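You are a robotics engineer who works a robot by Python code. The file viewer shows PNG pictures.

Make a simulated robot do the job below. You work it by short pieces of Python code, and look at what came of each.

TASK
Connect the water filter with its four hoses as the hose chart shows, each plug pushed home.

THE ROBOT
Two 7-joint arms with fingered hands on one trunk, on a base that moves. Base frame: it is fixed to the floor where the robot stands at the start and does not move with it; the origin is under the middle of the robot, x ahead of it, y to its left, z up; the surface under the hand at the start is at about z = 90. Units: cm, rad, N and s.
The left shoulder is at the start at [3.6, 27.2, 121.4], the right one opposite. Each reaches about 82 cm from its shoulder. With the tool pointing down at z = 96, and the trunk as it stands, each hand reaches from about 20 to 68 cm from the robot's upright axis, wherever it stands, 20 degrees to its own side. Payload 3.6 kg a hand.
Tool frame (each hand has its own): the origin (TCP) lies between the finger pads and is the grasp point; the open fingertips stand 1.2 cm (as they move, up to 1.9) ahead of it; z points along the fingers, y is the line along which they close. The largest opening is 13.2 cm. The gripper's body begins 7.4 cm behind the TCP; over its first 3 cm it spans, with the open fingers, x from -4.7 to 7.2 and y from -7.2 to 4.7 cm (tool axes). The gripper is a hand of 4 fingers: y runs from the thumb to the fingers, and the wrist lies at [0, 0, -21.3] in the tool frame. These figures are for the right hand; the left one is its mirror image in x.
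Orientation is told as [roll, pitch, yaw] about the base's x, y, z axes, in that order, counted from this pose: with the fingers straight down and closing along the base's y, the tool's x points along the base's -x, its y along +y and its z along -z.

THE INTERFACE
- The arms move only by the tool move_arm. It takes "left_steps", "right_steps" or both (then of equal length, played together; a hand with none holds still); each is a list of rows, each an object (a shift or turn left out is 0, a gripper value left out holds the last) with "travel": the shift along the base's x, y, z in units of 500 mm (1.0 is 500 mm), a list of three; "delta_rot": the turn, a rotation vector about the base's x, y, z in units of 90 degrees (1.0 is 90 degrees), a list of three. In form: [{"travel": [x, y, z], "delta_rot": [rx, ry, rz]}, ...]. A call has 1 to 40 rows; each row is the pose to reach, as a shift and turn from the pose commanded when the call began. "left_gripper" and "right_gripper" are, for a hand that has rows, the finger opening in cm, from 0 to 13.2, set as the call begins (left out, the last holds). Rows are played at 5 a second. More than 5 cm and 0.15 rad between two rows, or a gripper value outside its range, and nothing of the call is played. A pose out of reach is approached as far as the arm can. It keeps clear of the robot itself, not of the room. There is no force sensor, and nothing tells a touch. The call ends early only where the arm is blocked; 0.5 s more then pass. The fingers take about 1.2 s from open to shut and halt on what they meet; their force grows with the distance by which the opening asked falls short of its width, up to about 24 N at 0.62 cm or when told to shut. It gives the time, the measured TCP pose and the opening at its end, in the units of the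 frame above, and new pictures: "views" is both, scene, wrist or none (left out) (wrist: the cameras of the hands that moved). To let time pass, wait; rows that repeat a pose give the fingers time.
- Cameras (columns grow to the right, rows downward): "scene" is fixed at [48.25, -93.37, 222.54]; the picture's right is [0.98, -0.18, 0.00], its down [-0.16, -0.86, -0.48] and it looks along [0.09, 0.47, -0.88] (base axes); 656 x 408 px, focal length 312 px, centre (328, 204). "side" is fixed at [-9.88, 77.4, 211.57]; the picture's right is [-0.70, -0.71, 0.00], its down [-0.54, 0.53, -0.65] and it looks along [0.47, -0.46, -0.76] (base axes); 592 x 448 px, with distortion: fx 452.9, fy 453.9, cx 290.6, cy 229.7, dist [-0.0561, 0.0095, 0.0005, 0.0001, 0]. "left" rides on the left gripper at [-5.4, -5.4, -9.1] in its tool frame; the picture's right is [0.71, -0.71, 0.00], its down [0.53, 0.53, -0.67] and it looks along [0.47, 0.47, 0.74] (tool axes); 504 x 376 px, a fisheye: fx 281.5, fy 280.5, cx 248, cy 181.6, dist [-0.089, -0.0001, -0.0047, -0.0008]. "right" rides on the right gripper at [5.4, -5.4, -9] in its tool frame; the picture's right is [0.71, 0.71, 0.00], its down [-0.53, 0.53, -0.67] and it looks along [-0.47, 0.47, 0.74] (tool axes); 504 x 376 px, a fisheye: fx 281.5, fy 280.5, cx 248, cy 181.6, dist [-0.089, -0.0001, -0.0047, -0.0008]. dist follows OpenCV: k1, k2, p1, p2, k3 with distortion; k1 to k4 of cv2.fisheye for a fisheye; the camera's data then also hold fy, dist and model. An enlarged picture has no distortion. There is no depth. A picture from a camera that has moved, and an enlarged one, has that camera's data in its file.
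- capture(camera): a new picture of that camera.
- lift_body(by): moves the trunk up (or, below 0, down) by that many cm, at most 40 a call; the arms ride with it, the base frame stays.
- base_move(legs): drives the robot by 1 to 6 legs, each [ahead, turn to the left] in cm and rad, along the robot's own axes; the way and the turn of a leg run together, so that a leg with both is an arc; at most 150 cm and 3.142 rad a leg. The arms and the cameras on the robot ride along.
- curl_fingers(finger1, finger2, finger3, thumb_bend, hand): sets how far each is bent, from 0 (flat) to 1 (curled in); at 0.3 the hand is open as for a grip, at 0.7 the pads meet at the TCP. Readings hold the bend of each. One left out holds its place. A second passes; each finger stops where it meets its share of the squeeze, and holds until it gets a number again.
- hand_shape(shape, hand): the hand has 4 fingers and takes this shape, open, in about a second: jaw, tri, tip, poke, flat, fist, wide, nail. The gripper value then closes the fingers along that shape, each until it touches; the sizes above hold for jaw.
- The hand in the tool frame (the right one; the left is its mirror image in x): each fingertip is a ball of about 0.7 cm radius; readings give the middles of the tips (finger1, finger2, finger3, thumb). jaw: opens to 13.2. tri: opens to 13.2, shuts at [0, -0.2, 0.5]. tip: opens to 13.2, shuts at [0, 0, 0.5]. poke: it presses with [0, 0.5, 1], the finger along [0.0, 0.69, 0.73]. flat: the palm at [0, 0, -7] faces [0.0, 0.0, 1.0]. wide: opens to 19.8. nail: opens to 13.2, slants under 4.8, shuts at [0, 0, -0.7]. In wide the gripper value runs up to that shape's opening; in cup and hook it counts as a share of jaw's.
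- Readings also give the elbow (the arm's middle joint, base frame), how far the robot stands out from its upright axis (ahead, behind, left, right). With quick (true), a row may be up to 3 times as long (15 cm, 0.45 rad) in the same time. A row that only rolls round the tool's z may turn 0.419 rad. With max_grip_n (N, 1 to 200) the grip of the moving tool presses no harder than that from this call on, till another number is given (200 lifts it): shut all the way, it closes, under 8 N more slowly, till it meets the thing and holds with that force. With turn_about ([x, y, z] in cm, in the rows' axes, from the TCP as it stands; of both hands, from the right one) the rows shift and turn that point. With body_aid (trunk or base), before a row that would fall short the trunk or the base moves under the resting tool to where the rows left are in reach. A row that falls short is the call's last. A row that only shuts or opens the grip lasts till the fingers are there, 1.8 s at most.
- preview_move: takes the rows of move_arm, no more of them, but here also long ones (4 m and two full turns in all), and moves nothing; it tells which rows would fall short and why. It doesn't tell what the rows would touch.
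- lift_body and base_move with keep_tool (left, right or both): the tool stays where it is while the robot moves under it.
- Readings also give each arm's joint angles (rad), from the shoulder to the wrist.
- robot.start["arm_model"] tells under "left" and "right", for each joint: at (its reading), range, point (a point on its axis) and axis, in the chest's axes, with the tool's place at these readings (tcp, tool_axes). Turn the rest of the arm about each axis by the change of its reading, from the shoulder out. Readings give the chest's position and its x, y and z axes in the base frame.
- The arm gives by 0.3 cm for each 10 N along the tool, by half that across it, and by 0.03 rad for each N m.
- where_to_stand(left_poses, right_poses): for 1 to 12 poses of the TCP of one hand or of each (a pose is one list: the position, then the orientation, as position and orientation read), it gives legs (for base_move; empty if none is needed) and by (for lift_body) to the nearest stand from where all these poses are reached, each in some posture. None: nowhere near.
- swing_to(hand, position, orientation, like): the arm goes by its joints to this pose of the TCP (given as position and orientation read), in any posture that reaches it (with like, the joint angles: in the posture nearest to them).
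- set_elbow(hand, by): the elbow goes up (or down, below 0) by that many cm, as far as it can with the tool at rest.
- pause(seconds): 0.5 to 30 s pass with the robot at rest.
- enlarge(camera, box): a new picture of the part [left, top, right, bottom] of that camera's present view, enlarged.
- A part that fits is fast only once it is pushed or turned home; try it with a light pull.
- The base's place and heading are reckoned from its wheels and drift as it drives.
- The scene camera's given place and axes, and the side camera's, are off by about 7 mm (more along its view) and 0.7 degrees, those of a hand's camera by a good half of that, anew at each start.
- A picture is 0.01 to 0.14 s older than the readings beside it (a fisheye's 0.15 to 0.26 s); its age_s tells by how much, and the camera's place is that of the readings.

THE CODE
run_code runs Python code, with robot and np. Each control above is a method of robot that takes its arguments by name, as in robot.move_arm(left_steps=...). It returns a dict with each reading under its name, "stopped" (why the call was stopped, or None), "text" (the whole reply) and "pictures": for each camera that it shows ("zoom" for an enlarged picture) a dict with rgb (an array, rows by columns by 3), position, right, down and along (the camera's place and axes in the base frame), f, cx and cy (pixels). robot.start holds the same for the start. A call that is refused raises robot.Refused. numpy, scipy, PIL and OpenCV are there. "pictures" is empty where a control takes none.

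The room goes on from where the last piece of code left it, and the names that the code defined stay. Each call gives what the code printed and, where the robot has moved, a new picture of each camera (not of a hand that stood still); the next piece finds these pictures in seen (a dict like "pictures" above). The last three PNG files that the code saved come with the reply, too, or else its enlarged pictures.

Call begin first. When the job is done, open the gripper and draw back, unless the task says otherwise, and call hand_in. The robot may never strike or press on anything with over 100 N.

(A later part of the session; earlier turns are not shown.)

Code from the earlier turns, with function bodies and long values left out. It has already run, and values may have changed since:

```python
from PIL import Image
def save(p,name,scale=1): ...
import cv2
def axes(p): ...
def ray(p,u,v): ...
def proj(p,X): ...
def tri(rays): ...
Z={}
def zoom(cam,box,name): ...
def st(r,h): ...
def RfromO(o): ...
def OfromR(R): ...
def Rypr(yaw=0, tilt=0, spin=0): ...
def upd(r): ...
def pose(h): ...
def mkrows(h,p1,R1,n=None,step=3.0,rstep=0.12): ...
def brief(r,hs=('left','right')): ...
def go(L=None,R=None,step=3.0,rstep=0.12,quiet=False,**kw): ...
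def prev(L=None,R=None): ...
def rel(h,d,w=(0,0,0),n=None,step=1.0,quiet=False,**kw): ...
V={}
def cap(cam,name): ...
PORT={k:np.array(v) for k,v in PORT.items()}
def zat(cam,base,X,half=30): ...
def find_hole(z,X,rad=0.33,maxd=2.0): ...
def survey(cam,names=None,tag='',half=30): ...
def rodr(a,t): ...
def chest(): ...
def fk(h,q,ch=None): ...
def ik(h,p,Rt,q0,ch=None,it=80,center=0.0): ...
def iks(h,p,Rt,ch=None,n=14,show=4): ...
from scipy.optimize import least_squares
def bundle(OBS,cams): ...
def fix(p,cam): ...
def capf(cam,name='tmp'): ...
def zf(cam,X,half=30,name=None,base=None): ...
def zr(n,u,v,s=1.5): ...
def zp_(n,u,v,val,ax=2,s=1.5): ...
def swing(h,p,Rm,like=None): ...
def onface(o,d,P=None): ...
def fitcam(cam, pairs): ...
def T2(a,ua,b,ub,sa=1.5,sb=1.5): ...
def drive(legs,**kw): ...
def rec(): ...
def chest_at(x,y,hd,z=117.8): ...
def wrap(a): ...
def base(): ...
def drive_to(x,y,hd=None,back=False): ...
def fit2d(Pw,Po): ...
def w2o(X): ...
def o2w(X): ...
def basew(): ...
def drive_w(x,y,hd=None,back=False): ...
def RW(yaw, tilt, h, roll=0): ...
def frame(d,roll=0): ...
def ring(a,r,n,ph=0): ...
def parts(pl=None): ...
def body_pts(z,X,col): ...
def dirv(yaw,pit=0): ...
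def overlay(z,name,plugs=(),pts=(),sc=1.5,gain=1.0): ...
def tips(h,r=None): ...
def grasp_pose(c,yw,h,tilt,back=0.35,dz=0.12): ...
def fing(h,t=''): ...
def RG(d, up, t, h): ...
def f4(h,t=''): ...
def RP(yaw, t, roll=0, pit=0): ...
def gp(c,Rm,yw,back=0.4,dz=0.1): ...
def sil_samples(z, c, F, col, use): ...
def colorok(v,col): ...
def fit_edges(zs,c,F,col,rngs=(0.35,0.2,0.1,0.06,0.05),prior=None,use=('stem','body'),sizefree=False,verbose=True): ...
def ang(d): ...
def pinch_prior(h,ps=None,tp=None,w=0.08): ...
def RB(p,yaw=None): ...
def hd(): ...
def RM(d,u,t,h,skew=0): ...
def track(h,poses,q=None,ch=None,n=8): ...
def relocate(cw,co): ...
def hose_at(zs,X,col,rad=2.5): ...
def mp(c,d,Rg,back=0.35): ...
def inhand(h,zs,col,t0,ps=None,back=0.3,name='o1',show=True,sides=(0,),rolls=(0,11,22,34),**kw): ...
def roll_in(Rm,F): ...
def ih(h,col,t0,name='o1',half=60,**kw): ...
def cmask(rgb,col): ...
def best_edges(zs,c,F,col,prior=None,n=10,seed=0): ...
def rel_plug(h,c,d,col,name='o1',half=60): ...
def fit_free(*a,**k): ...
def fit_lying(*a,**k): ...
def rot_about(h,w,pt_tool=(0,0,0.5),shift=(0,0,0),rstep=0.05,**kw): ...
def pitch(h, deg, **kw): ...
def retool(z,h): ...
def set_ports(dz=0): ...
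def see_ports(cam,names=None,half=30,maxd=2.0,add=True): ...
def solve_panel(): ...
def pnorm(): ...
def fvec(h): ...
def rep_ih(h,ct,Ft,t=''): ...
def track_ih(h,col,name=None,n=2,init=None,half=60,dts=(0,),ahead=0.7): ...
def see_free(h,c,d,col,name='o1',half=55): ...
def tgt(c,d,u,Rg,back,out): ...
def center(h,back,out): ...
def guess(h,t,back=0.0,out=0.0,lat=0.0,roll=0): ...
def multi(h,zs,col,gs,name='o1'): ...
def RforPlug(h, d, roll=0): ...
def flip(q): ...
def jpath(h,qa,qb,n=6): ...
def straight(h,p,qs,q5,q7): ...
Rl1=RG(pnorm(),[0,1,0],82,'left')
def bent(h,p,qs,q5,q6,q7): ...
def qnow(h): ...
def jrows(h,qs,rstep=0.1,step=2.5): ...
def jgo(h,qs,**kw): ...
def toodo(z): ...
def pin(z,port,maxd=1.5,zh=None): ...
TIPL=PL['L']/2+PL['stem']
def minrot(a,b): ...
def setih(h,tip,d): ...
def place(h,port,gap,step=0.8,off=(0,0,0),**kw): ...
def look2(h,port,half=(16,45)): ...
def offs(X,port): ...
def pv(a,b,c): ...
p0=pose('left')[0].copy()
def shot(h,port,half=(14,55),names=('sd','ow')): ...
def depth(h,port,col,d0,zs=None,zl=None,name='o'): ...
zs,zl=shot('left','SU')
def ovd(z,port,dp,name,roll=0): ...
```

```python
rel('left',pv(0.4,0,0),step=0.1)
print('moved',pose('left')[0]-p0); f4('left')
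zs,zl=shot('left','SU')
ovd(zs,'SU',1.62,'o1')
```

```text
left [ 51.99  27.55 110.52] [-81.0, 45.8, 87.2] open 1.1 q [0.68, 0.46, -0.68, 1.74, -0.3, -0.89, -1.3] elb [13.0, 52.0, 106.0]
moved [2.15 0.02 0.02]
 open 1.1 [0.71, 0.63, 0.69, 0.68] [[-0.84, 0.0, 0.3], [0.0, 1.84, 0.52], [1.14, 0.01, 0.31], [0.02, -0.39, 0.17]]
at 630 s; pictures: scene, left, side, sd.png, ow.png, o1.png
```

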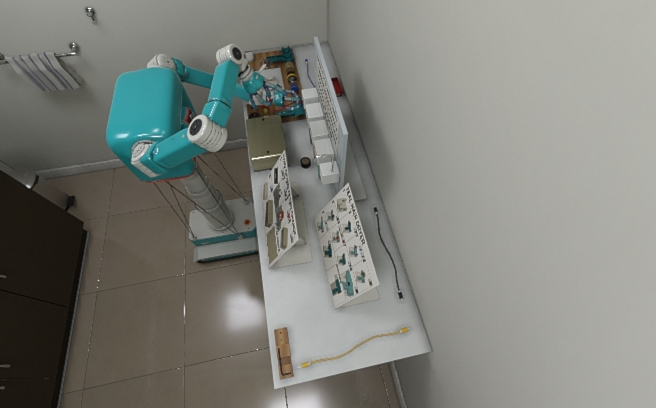

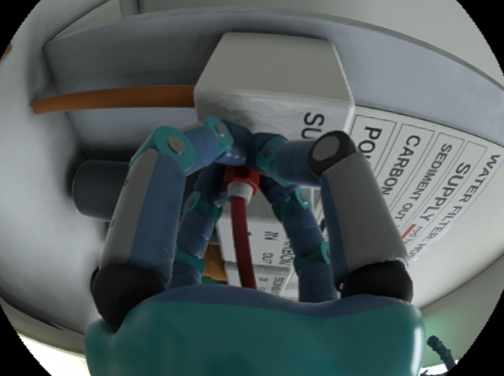

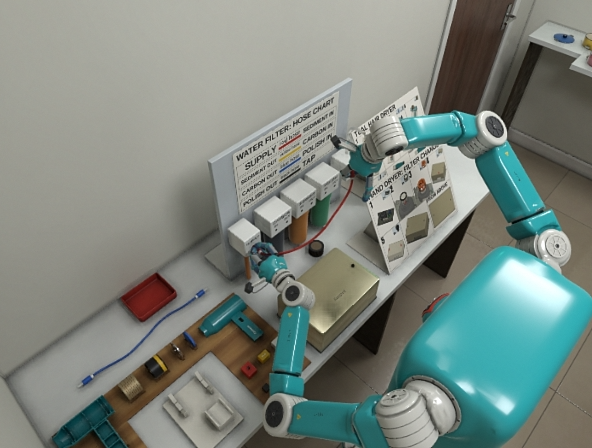

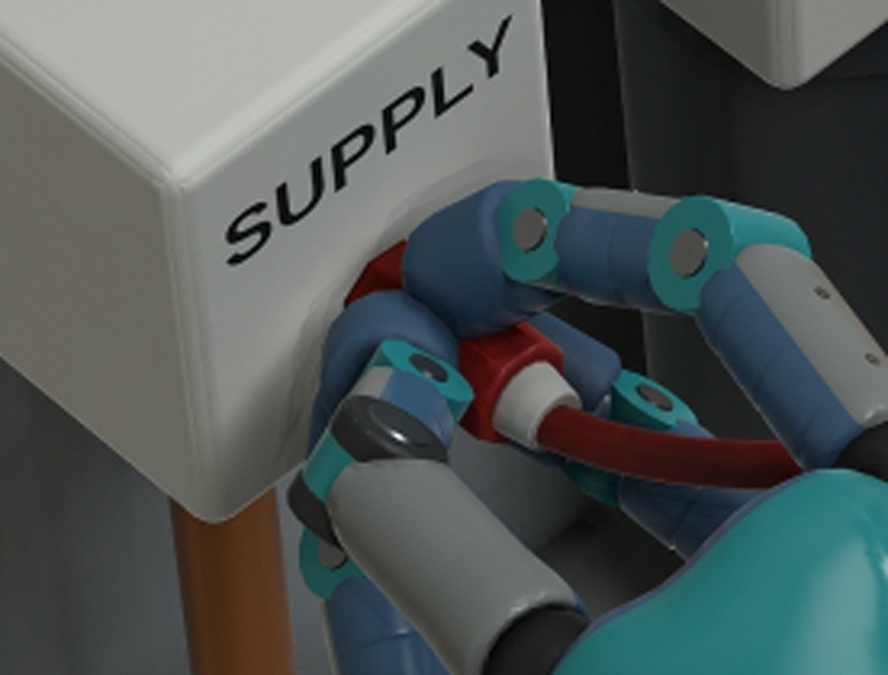

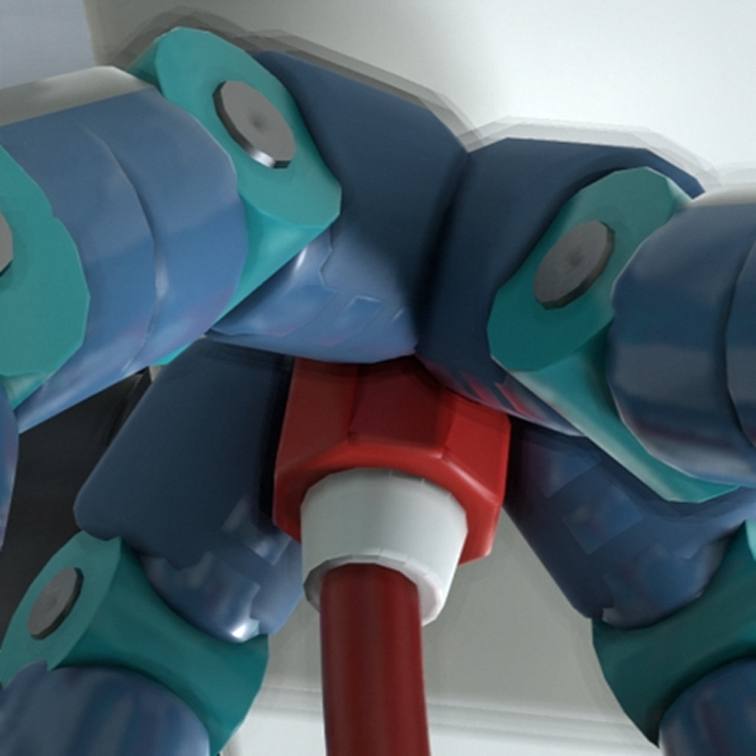

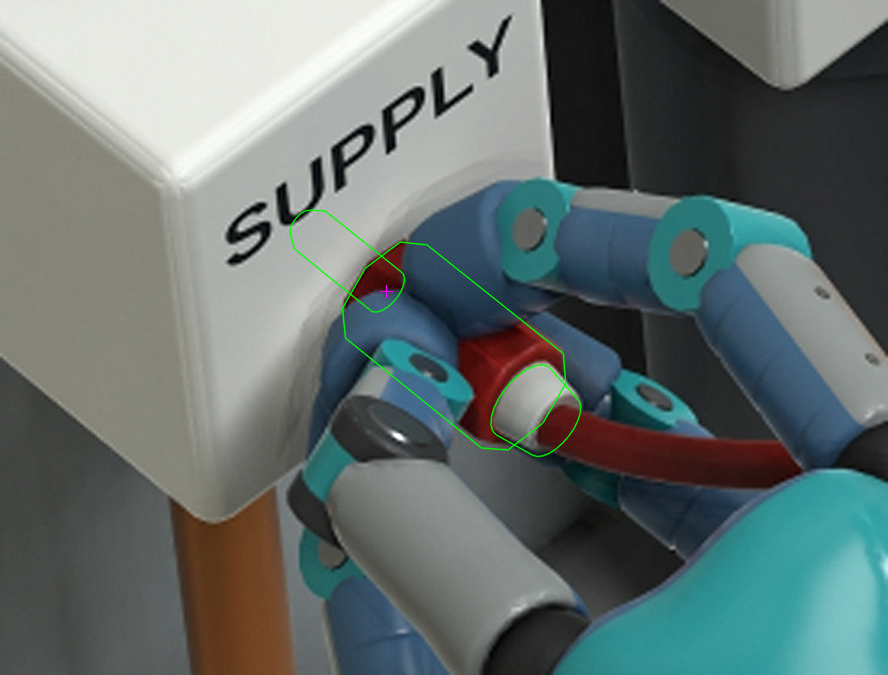

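```python
def collar(z):
    return np.array(z['rgb']).astype(np.float32)
ref=zs
def shift_roi(za,zb,box):
    a=cv2.cvtColor(np.array(za['rgb']).astype(np.uint8),cv2.COLOR_RGB2GRAY).astype(np.float32); b=cv2.cvtColor(np.array(zb['rgb']).astype(np.uint8),cv2.COLOR_RGB2GRAY).astype(np.float32)
    l,t,r_,bt=[int(v/1.5) for v in box]; m=cv2.matchTemplate(b,a[t:bt,l:r_],cv2.TM_CCOEFF_NORMED); _,mx,_,loc=cv2.minMaxLoc(m)
    return (np.array(loc)-[l,t])*1.5,round(mx,2)
rel('left',pv(0.2,0,0),step=0.1,quiet=True); print('push',pose('left')[0]-p0); z1,_=shot('left','SU'); print(shift_roi(ref,z1,(470,350,580,450)))
rel('left',pv(-0.85,0,0),step=0.15,quiet=True); print('neutral',pose('left')[0]-p0); z2,_=shot('left','SU'); print(shift_roi(ref,z2,(470,350,580,450)))
rel('left',pv(-0.3,0,0),step=0.1,quiet=True); print('pull',pose('left')[0]-p0); z3,_=shot('left','SU'); print(shift_roi(ref,z3,(470,350,580,450)))
f4('left')
```

```text
push [2.16 0.01 0.02]
(array([0., 0.]), 1.0)
neutral [2.13 0.02 0.01]
(array([0. , 1.5]), 0.99)
pull [ 2.32  0.1  -0.1 ]
(array([-1.5,  1.5]), 0.99)
 open 1.04 [0.71, 0.63, 0.68, 0.68] [[-0.76, -0.05, 0.2], [0.0, 1.84, 0.52], [1.05, 0.04, 0.45], [0.02, -0.39, 0.17]]
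at 640 s; pictures: scene, right, side, sd.png, ow.png
```

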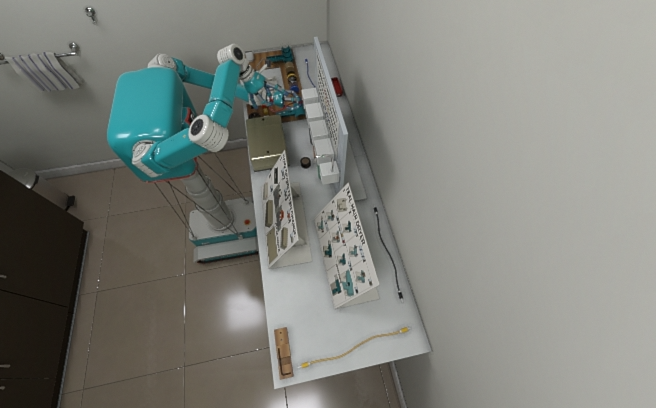

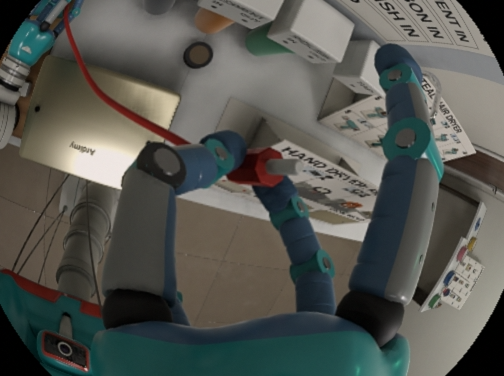

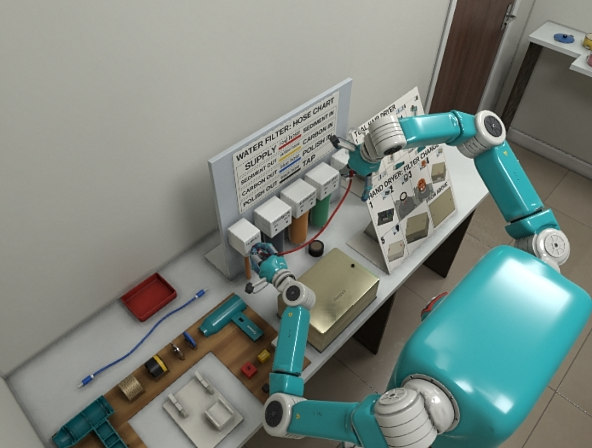

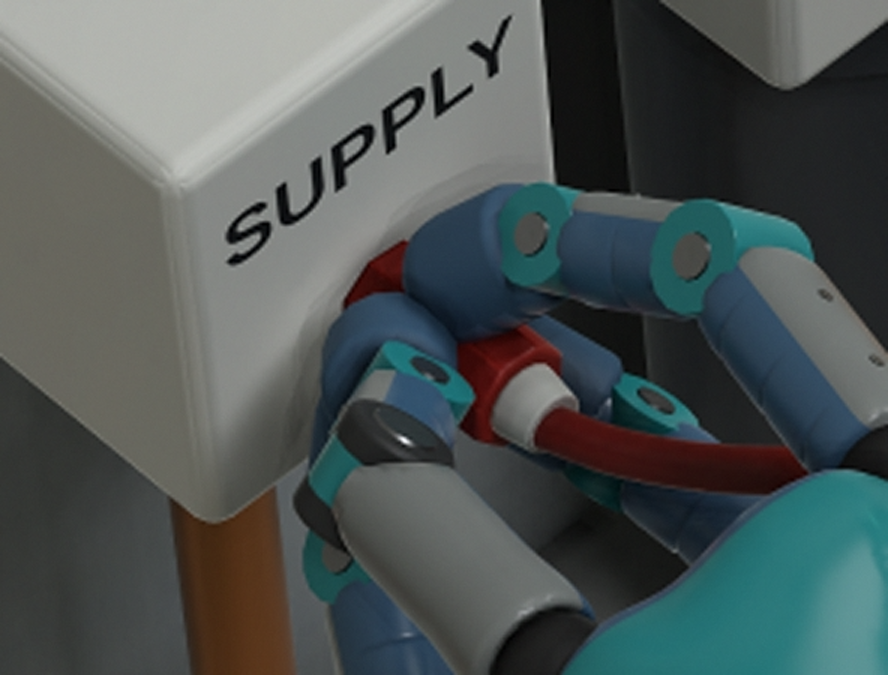

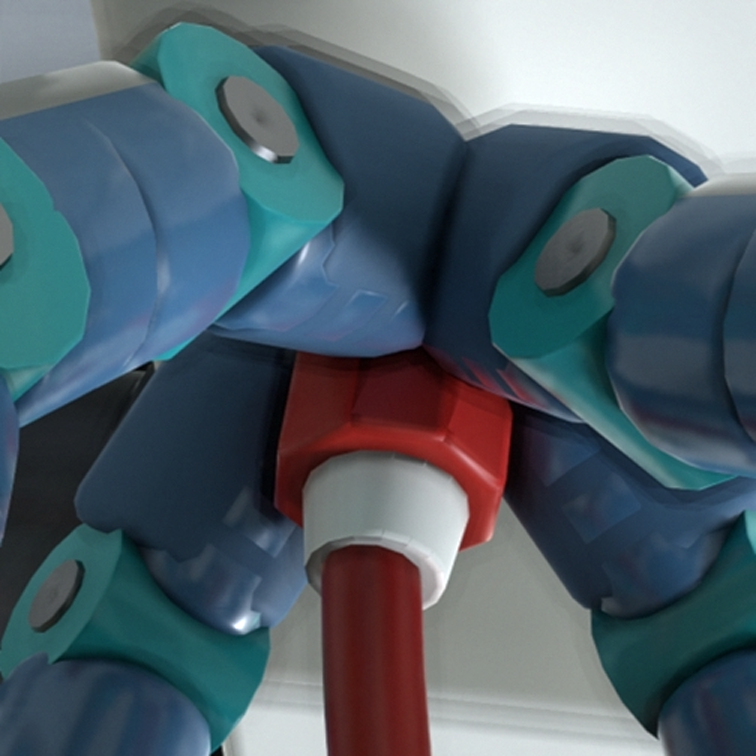

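```python
rel('left',pv(0.3,0,0),step=0.15,quiet=True)
rel('right',(1,2,-2),step=1.0,quiet=True)
rel('left',(0,0,0),n=4,left_gripper=4.5,quiet=True); f4('left')
rel('left',pv(-6,0.5,0),step=0.8)
zs,zl=shot('left','SU',(20,60)); ovd(zs,'SU',1.62,'o1')
```

```text
open 4.52 [0.56, 0.56, 0.56, 0.56] [[-2.88, 0.02, 0.51], [0.05, 2.97, 0.5], [2.85, -0.01, 0.43], [0.02, -2.85, 0.47]]
left [ 45.85  28.05 110.48] [-80.9, 45.6, 87.7] open 4.52 q [0.56, 0.5, -0.7, 2.0, -0.34, -1.03, -1.32] elb [10.0, 54.0, 104.0]
at 650 s; pictures: scene, right, left, side, sd.png, ow.png, o1.png
```

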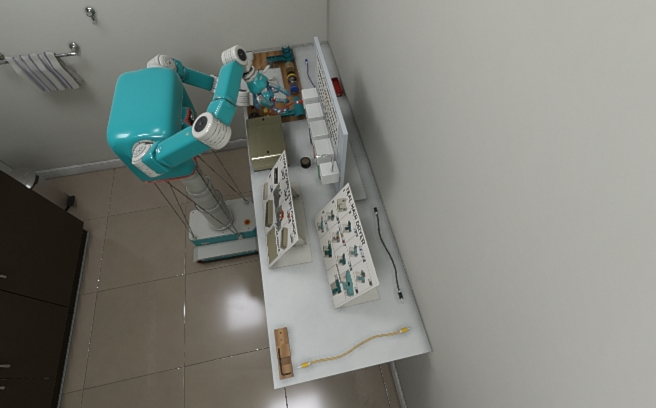

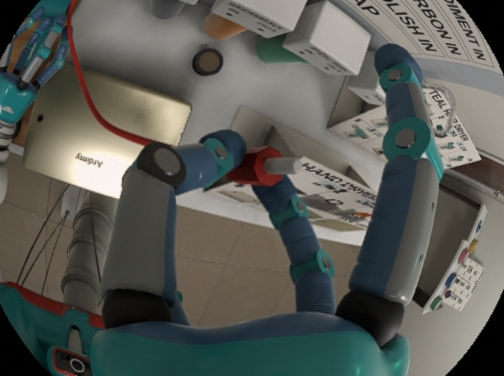

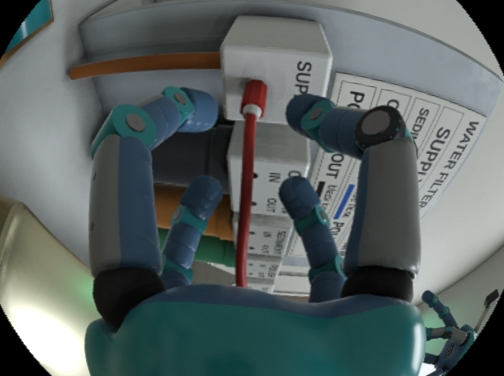

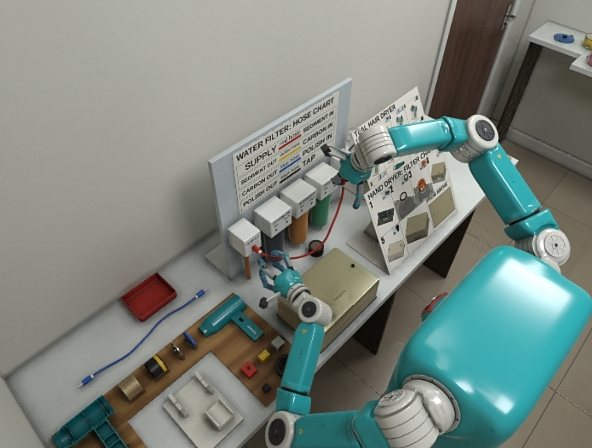

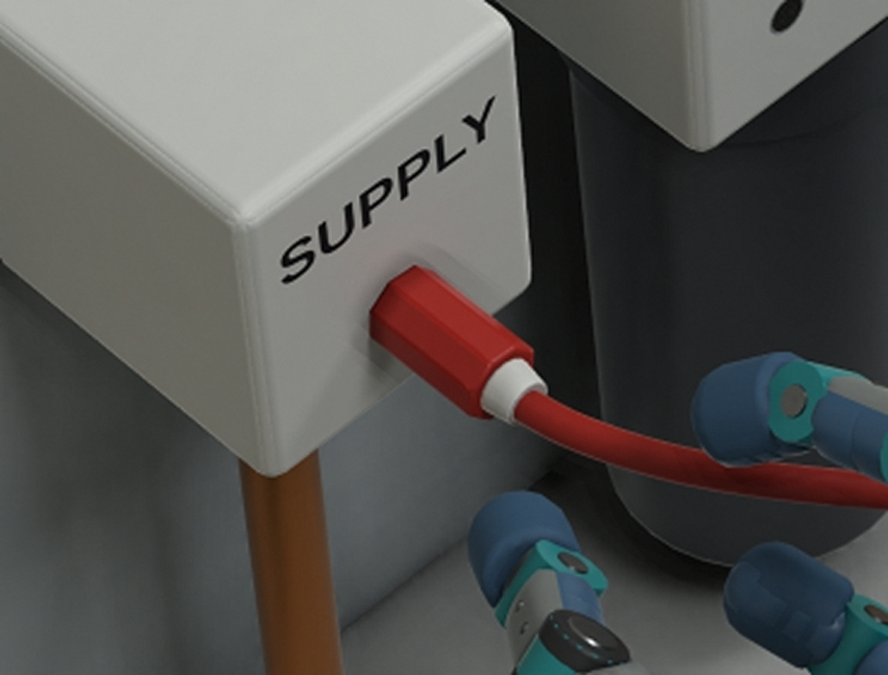

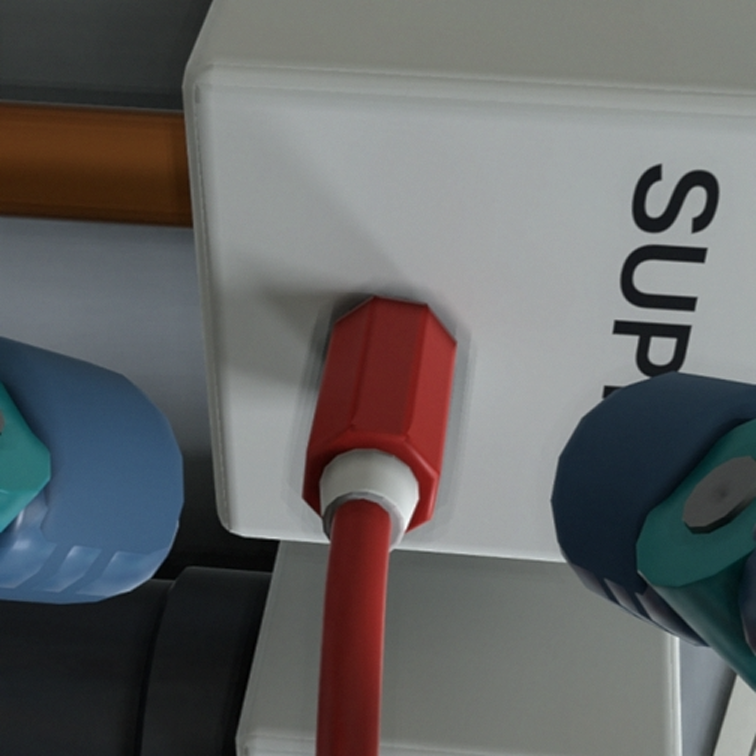

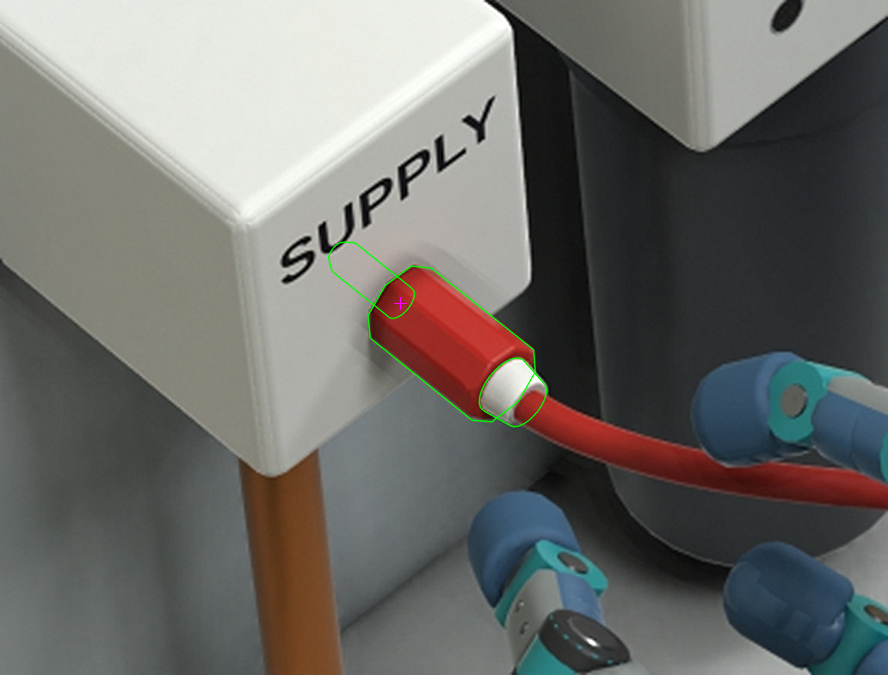

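```python
rel('left',(-4,4,2),step=1.5,quiet=True)
r=go(L=((37,33,116),None),R=((37,6,131),RW(-15,30,'right')),step=1.5)
for c in ('side','left','right'): capf(c,c)
zs=toodo(zf('side',o2w([44,16,119]),75)); Z['sd']=zs; save(zs,'sd.png',1.5)
save(V['right'],'vr.png',1.5); save(V['left'],'vl.png',1.5)
```

```text
left [ 36.83  32.93 115.81] [-80.9, 45.7, 87.5] open 4.52 q [0.46, 0.69, -0.61, 2.44, -0.22, -1.27, -1.39] elb [7.0, 60.0, 105.0]
right [ 37.15   5.89 130.94] [0.2, 30.0, 164.9] open 1.14 q [2.0, 0.71, -1.26, 1.62, -1.59, 1.74, -0.0] elb [19.0, -18.0, 144.0]
at 657 s; pictures: scene, right, left, side, sd.png, vr.png, vl.png
```

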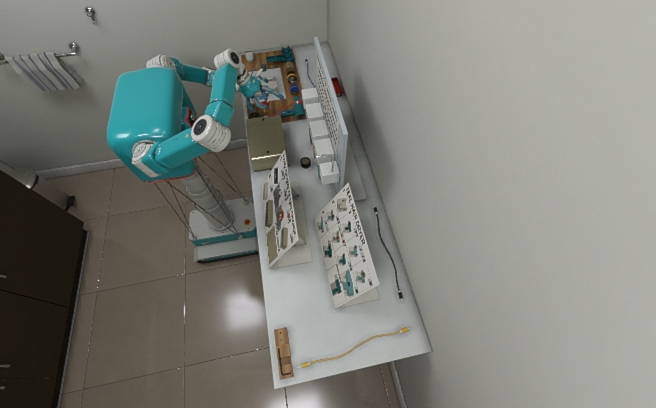

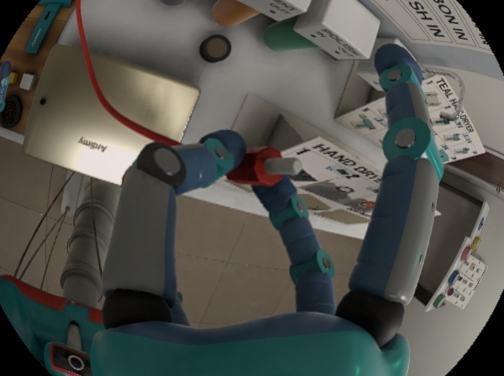

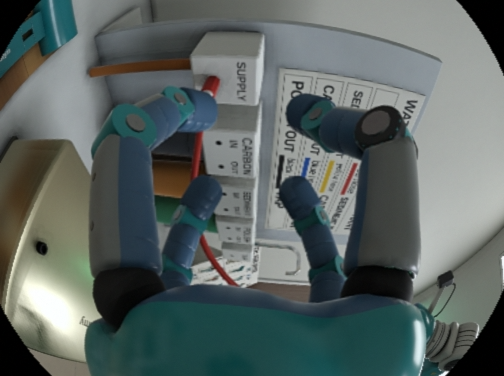

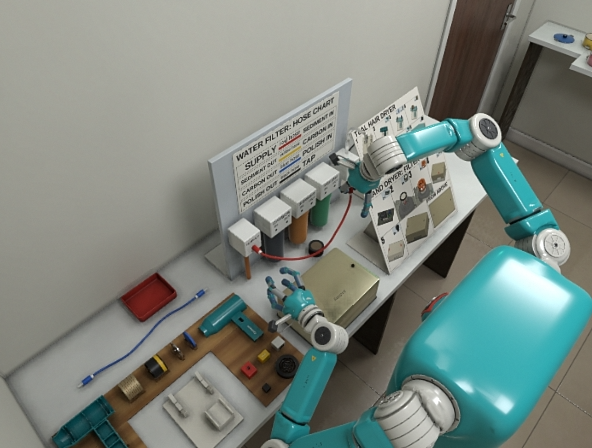

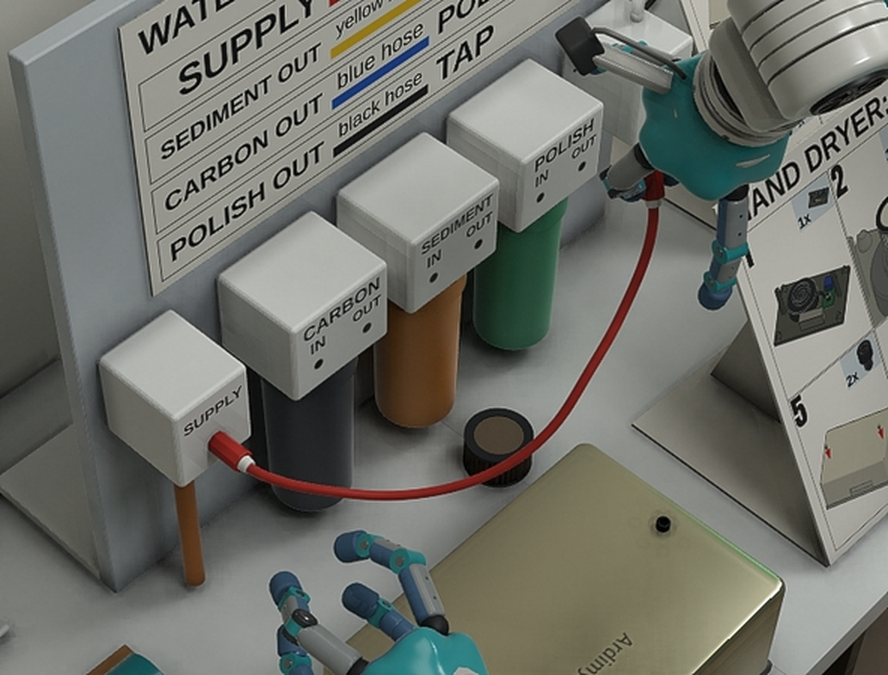

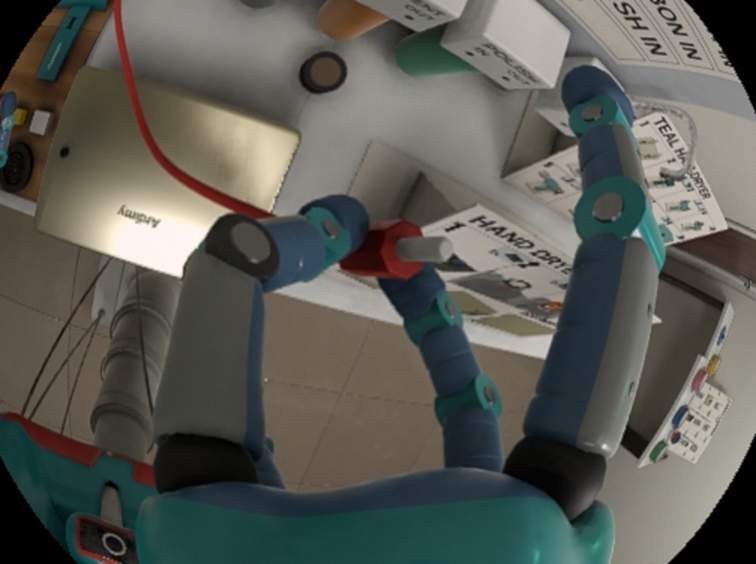

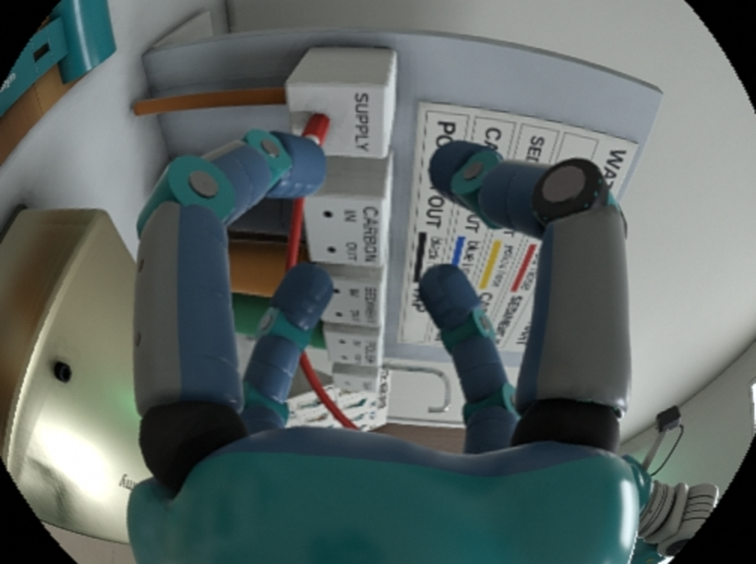

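```python
def seg_ray(P,o,d):
    A=P-o; A=A-np.outer(A@d,d); a,b=A[:-1],A[1:]; e=b-a; t=np.clip(-(a*e).sum(1)/np.maximum((e*e).sum(1),1e-9),0,1)
    return np.linalg.norm(a+e*t[:,None],axis=1).min()
def fit_hose(rays,A,dA,B=None,init=None,Ltot=41.0,N=20,wB=0.5):
    ds=Ltot/N; t=np.linspace(0,1,N+1)[:,None]
    if init is None: init=[A,(np.array(A)+B)/2-[0,0,6],B]
    I=np.array(init,float); s=np.r_[0,np.cumsum(np.linalg.norm(np.diff(I,axis=0),axis=1))]; P0=np.c_[[np.interp(t[:,0]*s[-1],s,I[:,k]) for k in range(3)]].T
    def res(x):
        P=x.reshape(-1,3); D=np.diff(P,axis=0); out=[seg_ray(P,o,d)/0.15 for o,d in rays]
        out=np.r_[out,(np.linalg.norm(D,axis=1)-ds)/0.05,(np.diff(P,2,axis=0)/0.6).ravel(),(np.diff(P,3,axis=0)/0.25).ravel(),(P[0]-A)/0.1]
        if dA is not None: out=np.r_[out,(D[0]-ds*np.array(dA))/0.1]
        if B is not None: out=np.r_[out,(P[-1]-B)/wB]
        return out
    so=least_squares(res,P0.ravel(),max_nfev=40); P=so.x.reshape(-1,3); print('hose rms %.2f'%(np.sqrt((so.fun[:len(rays)]**2).mean())*0.15)); return P
def rays_of(z,pts,s=1.5): return [ray(z,u/s,v/s) for u,v in pts]
R_=rays_of(Z['sd'],[(250,468),(300,487),(370,495),(440,490),(500,469),(550,430),(590,375),(625,305),(648,250),(654,210)])+rays_of(V['right'],[(118,3),(123,55),(137,110),(157,157),(190,185),(235,205),(270,217)])+rays_of(V['left'],[(298,200),(293,260),(308,365),(330,400),(352,425)])
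p,Rm=pose('right'); HP=fit_hose(R_,PORT['SU']-1.29*pnorm(),-pnorm(),p+0.5*Rm[:,2])
for i in range(0,21,1): print(i*2.05,HP[i].round(1),(HP[min(i+1,20)]-HP[max(i-1,0)]).round(1)/4.1)
```

```text
hose rms 0.10
0.0 [ 52.5  27.  110. ] [-0.49 -0.02  0.  ]
2.05 [ 50.5  26.9 110. ] [-0.98 -0.15  0.02]
4.1 [ 48.5  26.4 110.1] [-0.93 -0.37  0.05]
6.1499999999999995 [ 46.7  25.4 110.2] [-0.85 -0.51  0.05]
8.2 [ 45.   24.2 110.2] [-0.8  -0.61  0.02]
10.25 [ 43.4  22.9 110.3] [-0.76 -0.66  0.07]
12.299999999999999 [ 41.9  21.6 110.5] [-0.71 -0.68  0.17]
14.349999999999998 [ 40.5  20.2 111. ] [-0.66 -0.66  0.32]
16.4 [ 39.2  18.8 111.8] [-0.59 -0.66  0.46]
18.45 [ 38.1  17.5 112.9] [-0.51 -0.63  0.59]
20.5 [ 37.2  16.2 114.2] [-0.41 -0.63  0.66]
22.549999999999997 [ 36.4  14.9 115.6] [-0.29 -0.66  0.68]
24.599999999999998 [ 36.   13.6 117.1] [-0.15 -0.66  0.73]
26.65 [ 35.8  12.2 118.6] [-0.02 -0.68  0.73]
28.699999999999996 [ 35.9  10.8 120.1] [ 0.05 -0.66  0.73]
30.749999999999996 [ 36.    9.4 121.6] [ 0.1  -0.63  0.76]
32.8 [ 36.2   8.2 123.2] [ 0.1  -0.56  0.8 ]
34.849999999999994 [ 36.4   7.1 125. ] [ 0.12 -0.46  0.88]
36.9 [ 36.7   6.3 126.8] [ 0.15 -0.32  0.93]
38.949999999999996 [ 37.    5.8 128.8] [ 0.2  -0.17  0.95]
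41.0 [ 37.4   5.6 130.8] [ 0.1  -0.05  0.49]
at 657 s; pictures: none, as the robot has not moved
```

```python
def Rcam(h,a,c):
    # tool z along a, camera side toward c
    a=np.array(a,float); a/=np.linalg.norm(a); c=np.array(c,float); c=c-a*(c@a); c/=np.linalg.norm(c)
    ct=np.array([-1 if h=='left' else 1,-1,0])/np.sqrt(2); zt=np.array([0,0,1.])
    return np.array([c,np.cross(a,c),a]).T@np.array([ct,np.cross(zt,ct),zt])
print(Rcam('left',Rl1[:,2],[0,1,0])-Rl1)
a=dirv(-30); t=np.array([-0.2,-0.68,0.7]); H=np.array([40.5,14.5,115.5])
for c in (-t,-np.cross(a,t)):
    Rc=Rcam('left',a,c); print('c',c)
    track('left',[(H-6*a,Rc),(H+2.5*a,Rc),((46,18,126),Rcam('left',dirv(-45),dirv(45) if c[2]<0 else [0,0,1]))])
```

```text
[[-0.  0.  0.]
 [ 0.  0.  0.]
 [-0.  0.  0.]]
c [ 0.2   0.68 -0.7 ]
left [ 35.3  17.5 115.5] [ 0.41  0.29 -0.67  2.25 -0.2  -0.9  -0.95] err 0.0 margin 0.07 elbow [ 6. 49. 99.] wrist [ 17.  28. 116.]
left [ 42.7  13.2 115.5] [ 0.64  0.26 -0.71  1.93 -0.23 -0.81 -0.78] err 0.0 margin 0.28 elbow [ 12.  47. 103.] wrist [ 24.  24. 116.]
left [ 46  18 126] [ 1.16  0.85 -0.98  1.9   0.2  -0.47 -1.15] err 0.0 margin 0.54 elbow [ 19.  59. 122.] wrist [ 31.  33. 126.]
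c [0.35 0.61 0.69]
left [ 35.3  17.5 115.5] [ 0.78  0.64 -1.04  2.27 -0.37 -1.07 -1.88] err 0.0 margin 0.07 elbow [ 14.  56. 109.] wrist [ 17.  28. 115.]
left [ 42.7  13.2 115.5] [ 0.93  0.52 -1.05  1.94 -0.33 -0.93 -1.81] err 0.0 margin 0.26 elbow [ 18.  52. 111.] wrist [ 24.  24. 115.]
left [ 46  18 126] [ 1.41  0.95 -1.31  1.91 -0.17 -0.47 -2.14] err 0.0 margin 0.53 elbow [ 19.  59. 129.] wrist [ 31.  33. 126.]
at 657 s; pictures: none, as the robot has not moved
```

```python
Rc=Rcam('left',a,-np.cross(a,t))
r=go(R=((43,6,131),RW(-15,30,'right')),step=1.5,quiet=True)
r=go(L=(H-6.5*a,Rc),step=2,left_gripper=7.0); brief(r,['right'])
for c in ('side','left','right'): capf(c,c)
zs=toodo(zf('side',o2w([44,16,119]),75)); Z['sd']=zs; save(zs,'sd.png',1.5)
save(V['right'],'vr.png',1.5); save(V['left'],'vl.png',1.5)
```

```text
left [ 34.84  17.79 115.47] [-89.9, 0.6, 60.0] open 6.93 q [0.79, 0.65, -1.06, 2.29, -0.37, -1.09, -1.87] elb [14.0, 56.0, 109.0]
right [ 42.84   6.07 130.77] [-0.3, 30.2, 165.1] open 1.13 q [1.98, 0.64, -1.29, 1.38, -1.65, 1.67, -0.18] elb [20.0, -16.0, 143.0]
at 664 s; pictures: scene, right, left, side, sd.png, vr.png, vl.png
```

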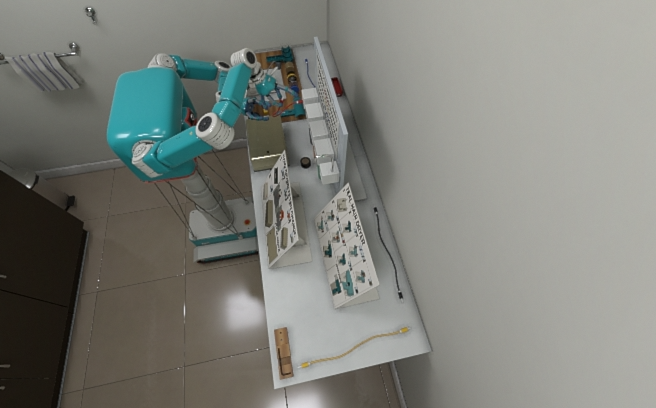

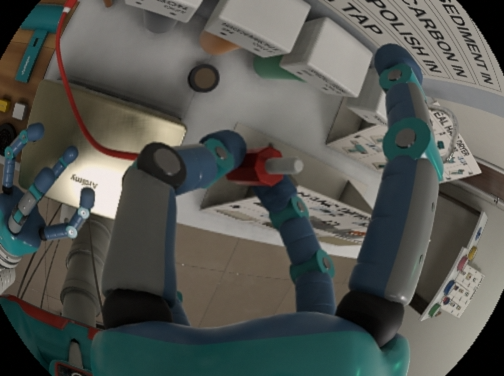

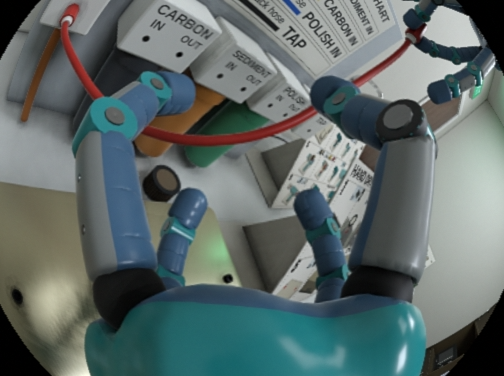

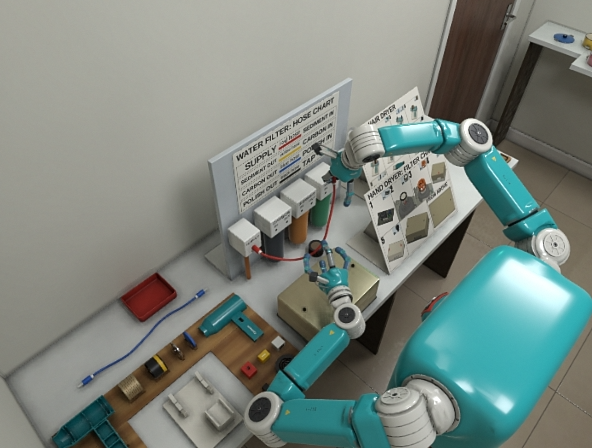

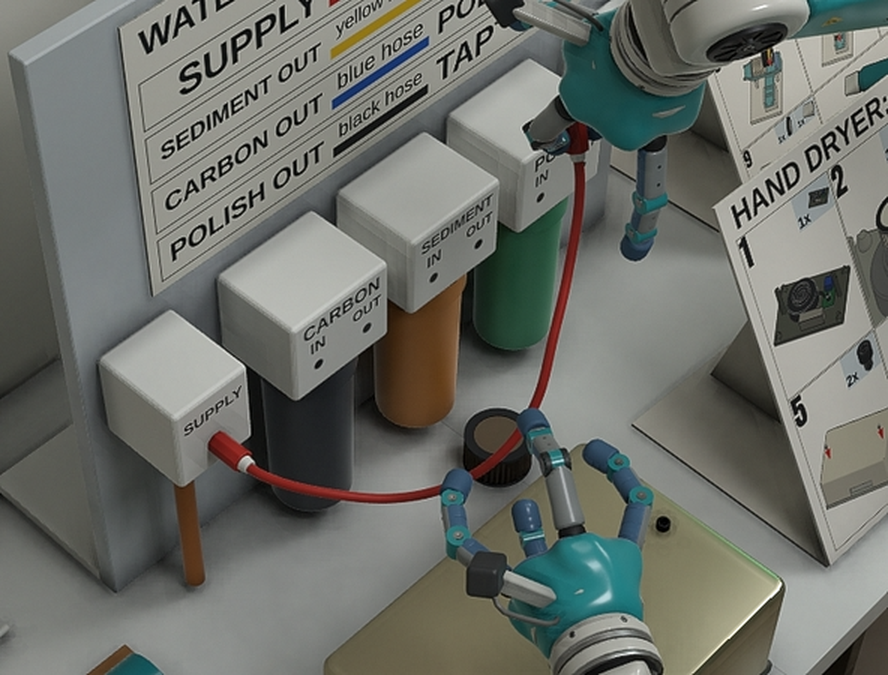

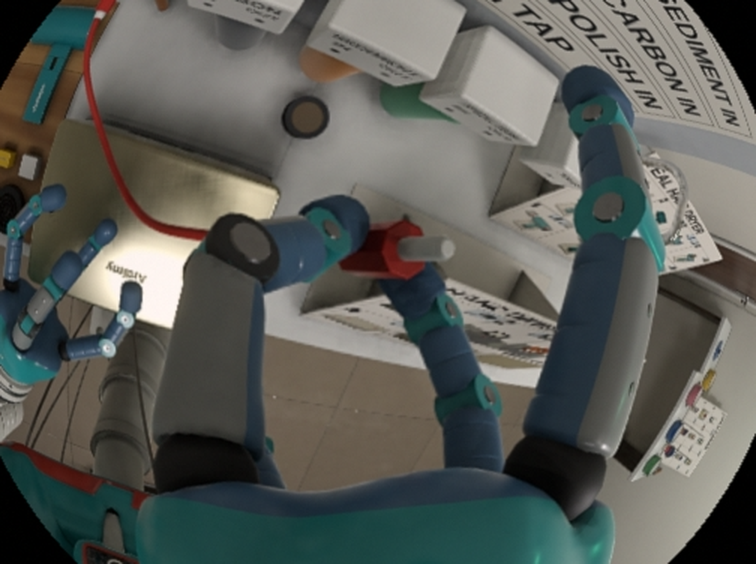

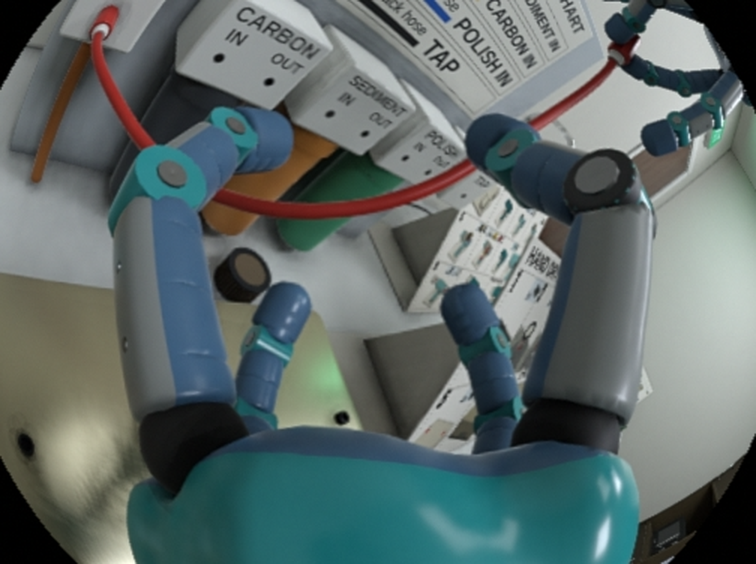

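```python
R_=rays_of(Z['sd'],[(250,469),(300,489),(370,497),(430,493),(490,466),(535,410),(555,330),(570,250),(579,175)])+rays_of(V['right'],[(90,50),(97,115),(118,180),(145,218),(185,232)])+rays_of(V['left'],[(100,60),(135,128),(225,197),(300,211),(380,203),(450,176),(550,115),(600,78)])
p,Rm=pose('right'); HP=fit_hose(R_,PORT['SU']-1.29*pnorm(),-pnorm(),p+0.5*Rm[:,2],init=HP)
p,Rm=pose('left'); cdir=Rm@np.array([-1,-1,0])/np.sqrt(2); sdir=np.cross(Rm[:,2],cdir)
for i in range(6,16): e=HP[i]-p; print(round(i*2.05,1),HP[i].round(1),'ahead %.1f camside %.1f along %.1f'%(e@Rm[:,2],e@cdir,e@sdir))
```

```text
hose rms 0.13
12.3 [ 42.1  21.3 109.9] ahead 4.6 camside 0.9 along -8.6
14.3 [ 40.8  19.9 110.4] ahead 4.1 camside -0.1 along -6.9
16.4 [ 39.6  18.4 111.2] ahead 3.9 camside -0.9 along -5.1
18.4 [ 38.8  16.9 112.4] ahead 3.9 camside -1.3 along -3.0
20.5 [ 38.3  15.5 113.8] ahead 4.2 camside -1.4 along -1.0
22.5 [ 38.3  14.1 115.3] ahead 4.8 camside -1.2 along 0.9
24.6 [ 38.6  12.8 116.9] ahead 5.7 camside -0.8 along 2.7
26.6 [ 39.1  11.7 118.5] ahead 6.7 camside -0.1 along 4.4
28.7 [ 39.6  10.7 120.2] ahead 7.6 camside 0.6 along 6.0
30.7 [ 40.1   9.7 121.9] ahead 8.5 camside 1.4 along 7.7
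at 664 s; pictures: none, as the robot has not moved
```

```python
rel('left',1.3*sdir-1.0*cdir+1.0*Rm[:,2],step=1,quiet=True)
rel('left',6.6*Rm[:,2],step=1,quiet=True)
capf('left','left'); save(V['left'],'vl0.png',1.0)
rel('left',(0,0,0),n=5,left_gripper=0.4,max_grip_n=10); f4('left')
```

```text
left [ 40.87  12.73 115.71] [-89.9, 0.7, 60.2] open 0.33 q [0.91, 0.5, -1.05, 2.0, -0.33, -1.0, -1.85] elb [18.0, 51.0, 111.0]
 open 0.33 [0.68, 0.68, 0.68, 0.69] [[-0.84, 0.04, 0.54], [0.0, 0.92, 0.5], [0.94, 0.09, 0.6], [0.09, -0.89, 0.58]]
at 670 s; pictures: scene, left, side, vl0.png
```

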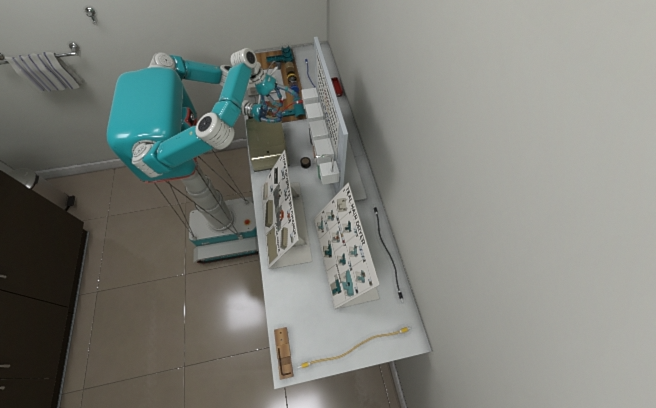

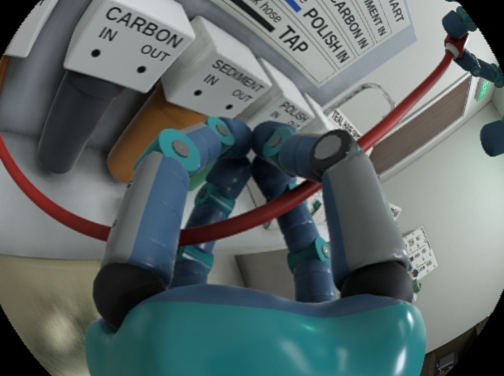

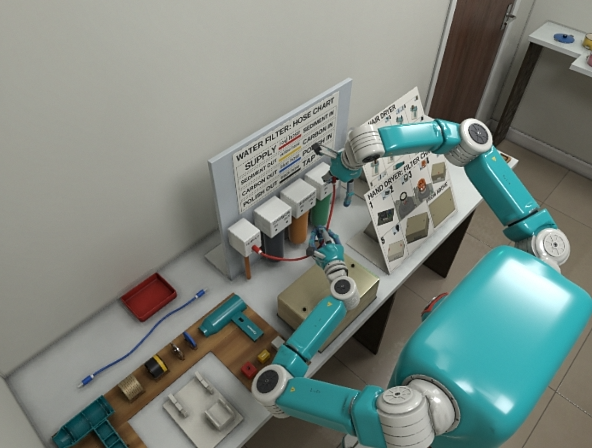

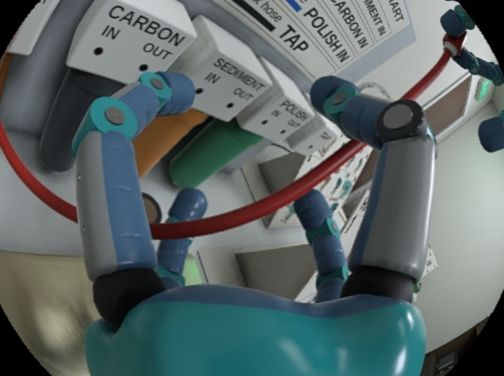

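```python
a2=dirv(-38); Hk=np.array([41,20,125.])
r=go(L=(Hk+2.7*a2,Rcam('left',a2,[0,0,1])),R=((40,4,127),RW(-25,30,'right')),step=1.0,rstep=0.06)
zs=toodo(zf('side',o2w([44,16,119]),75)); Z['sd']=zs; save(zs,'sd0.png',1.2)
```

```text
left [ 43.    18.14 125.01] [-90.2, -45.1, 51.7] open 0.3 q [1.31, 0.92, -1.23, 2.08, -0.09, -0.75, -2.31] elb [19.0, 60.0, 126.0]
right [ 40.09   4.18 127.21] [0.1, 29.8, 154.9] open 1.15 q [1.94, 0.68, -1.32, 1.55, -1.65, 1.73, 0.1] elb [20.0, -18.0, 142.0]
at 673 s; pictures: scene, right, left, side, sd0.png
```

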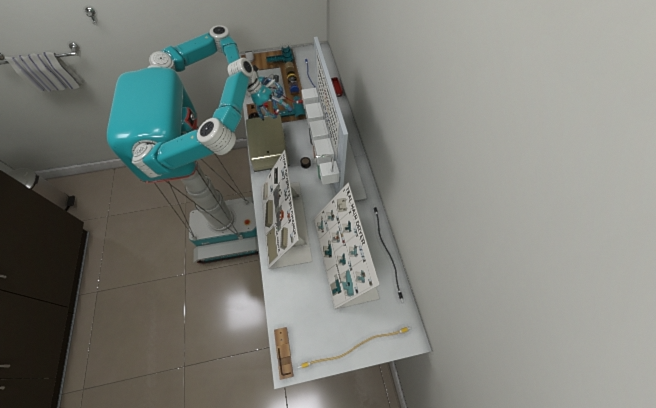

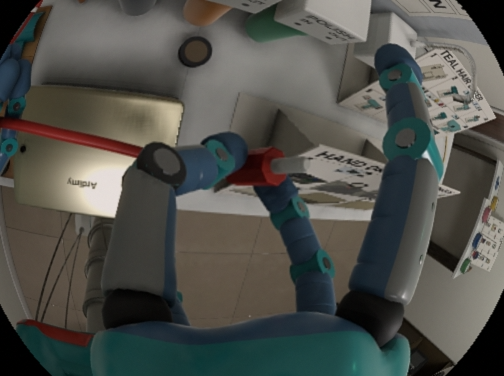

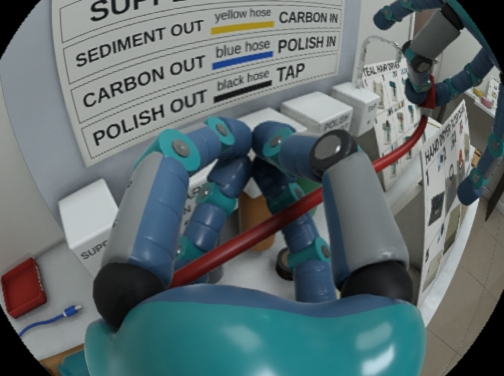

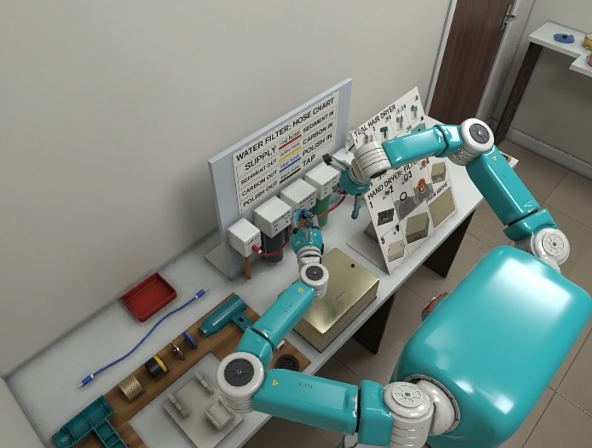

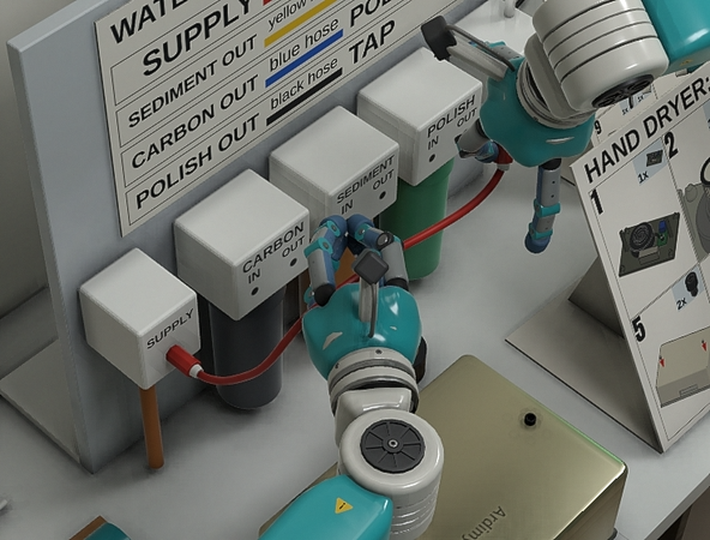

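```python
rel('right',(0,2,-1),step=1,quiet=True)
rel('right',(0,0,0),n=4,right_gripper=5.0,max_grip_n=24,quiet=True)
rel('right',(-5,-5,6),step=2,quiet=True)
upd(robot.pause(seconds=3))
zs=toodo(zf('side',o2w([42,14,117]),60)); Z['sd']=zs; save(zs,'sd.png',1.5)
zc=toodo(zf('scene',o2w([42,14,117]),34)); Z['sc']=zc; save(zc,'sc.png',1.5)
```

```text
at 685 s; pictures: scene, right, side, sd.png, sc.png
```

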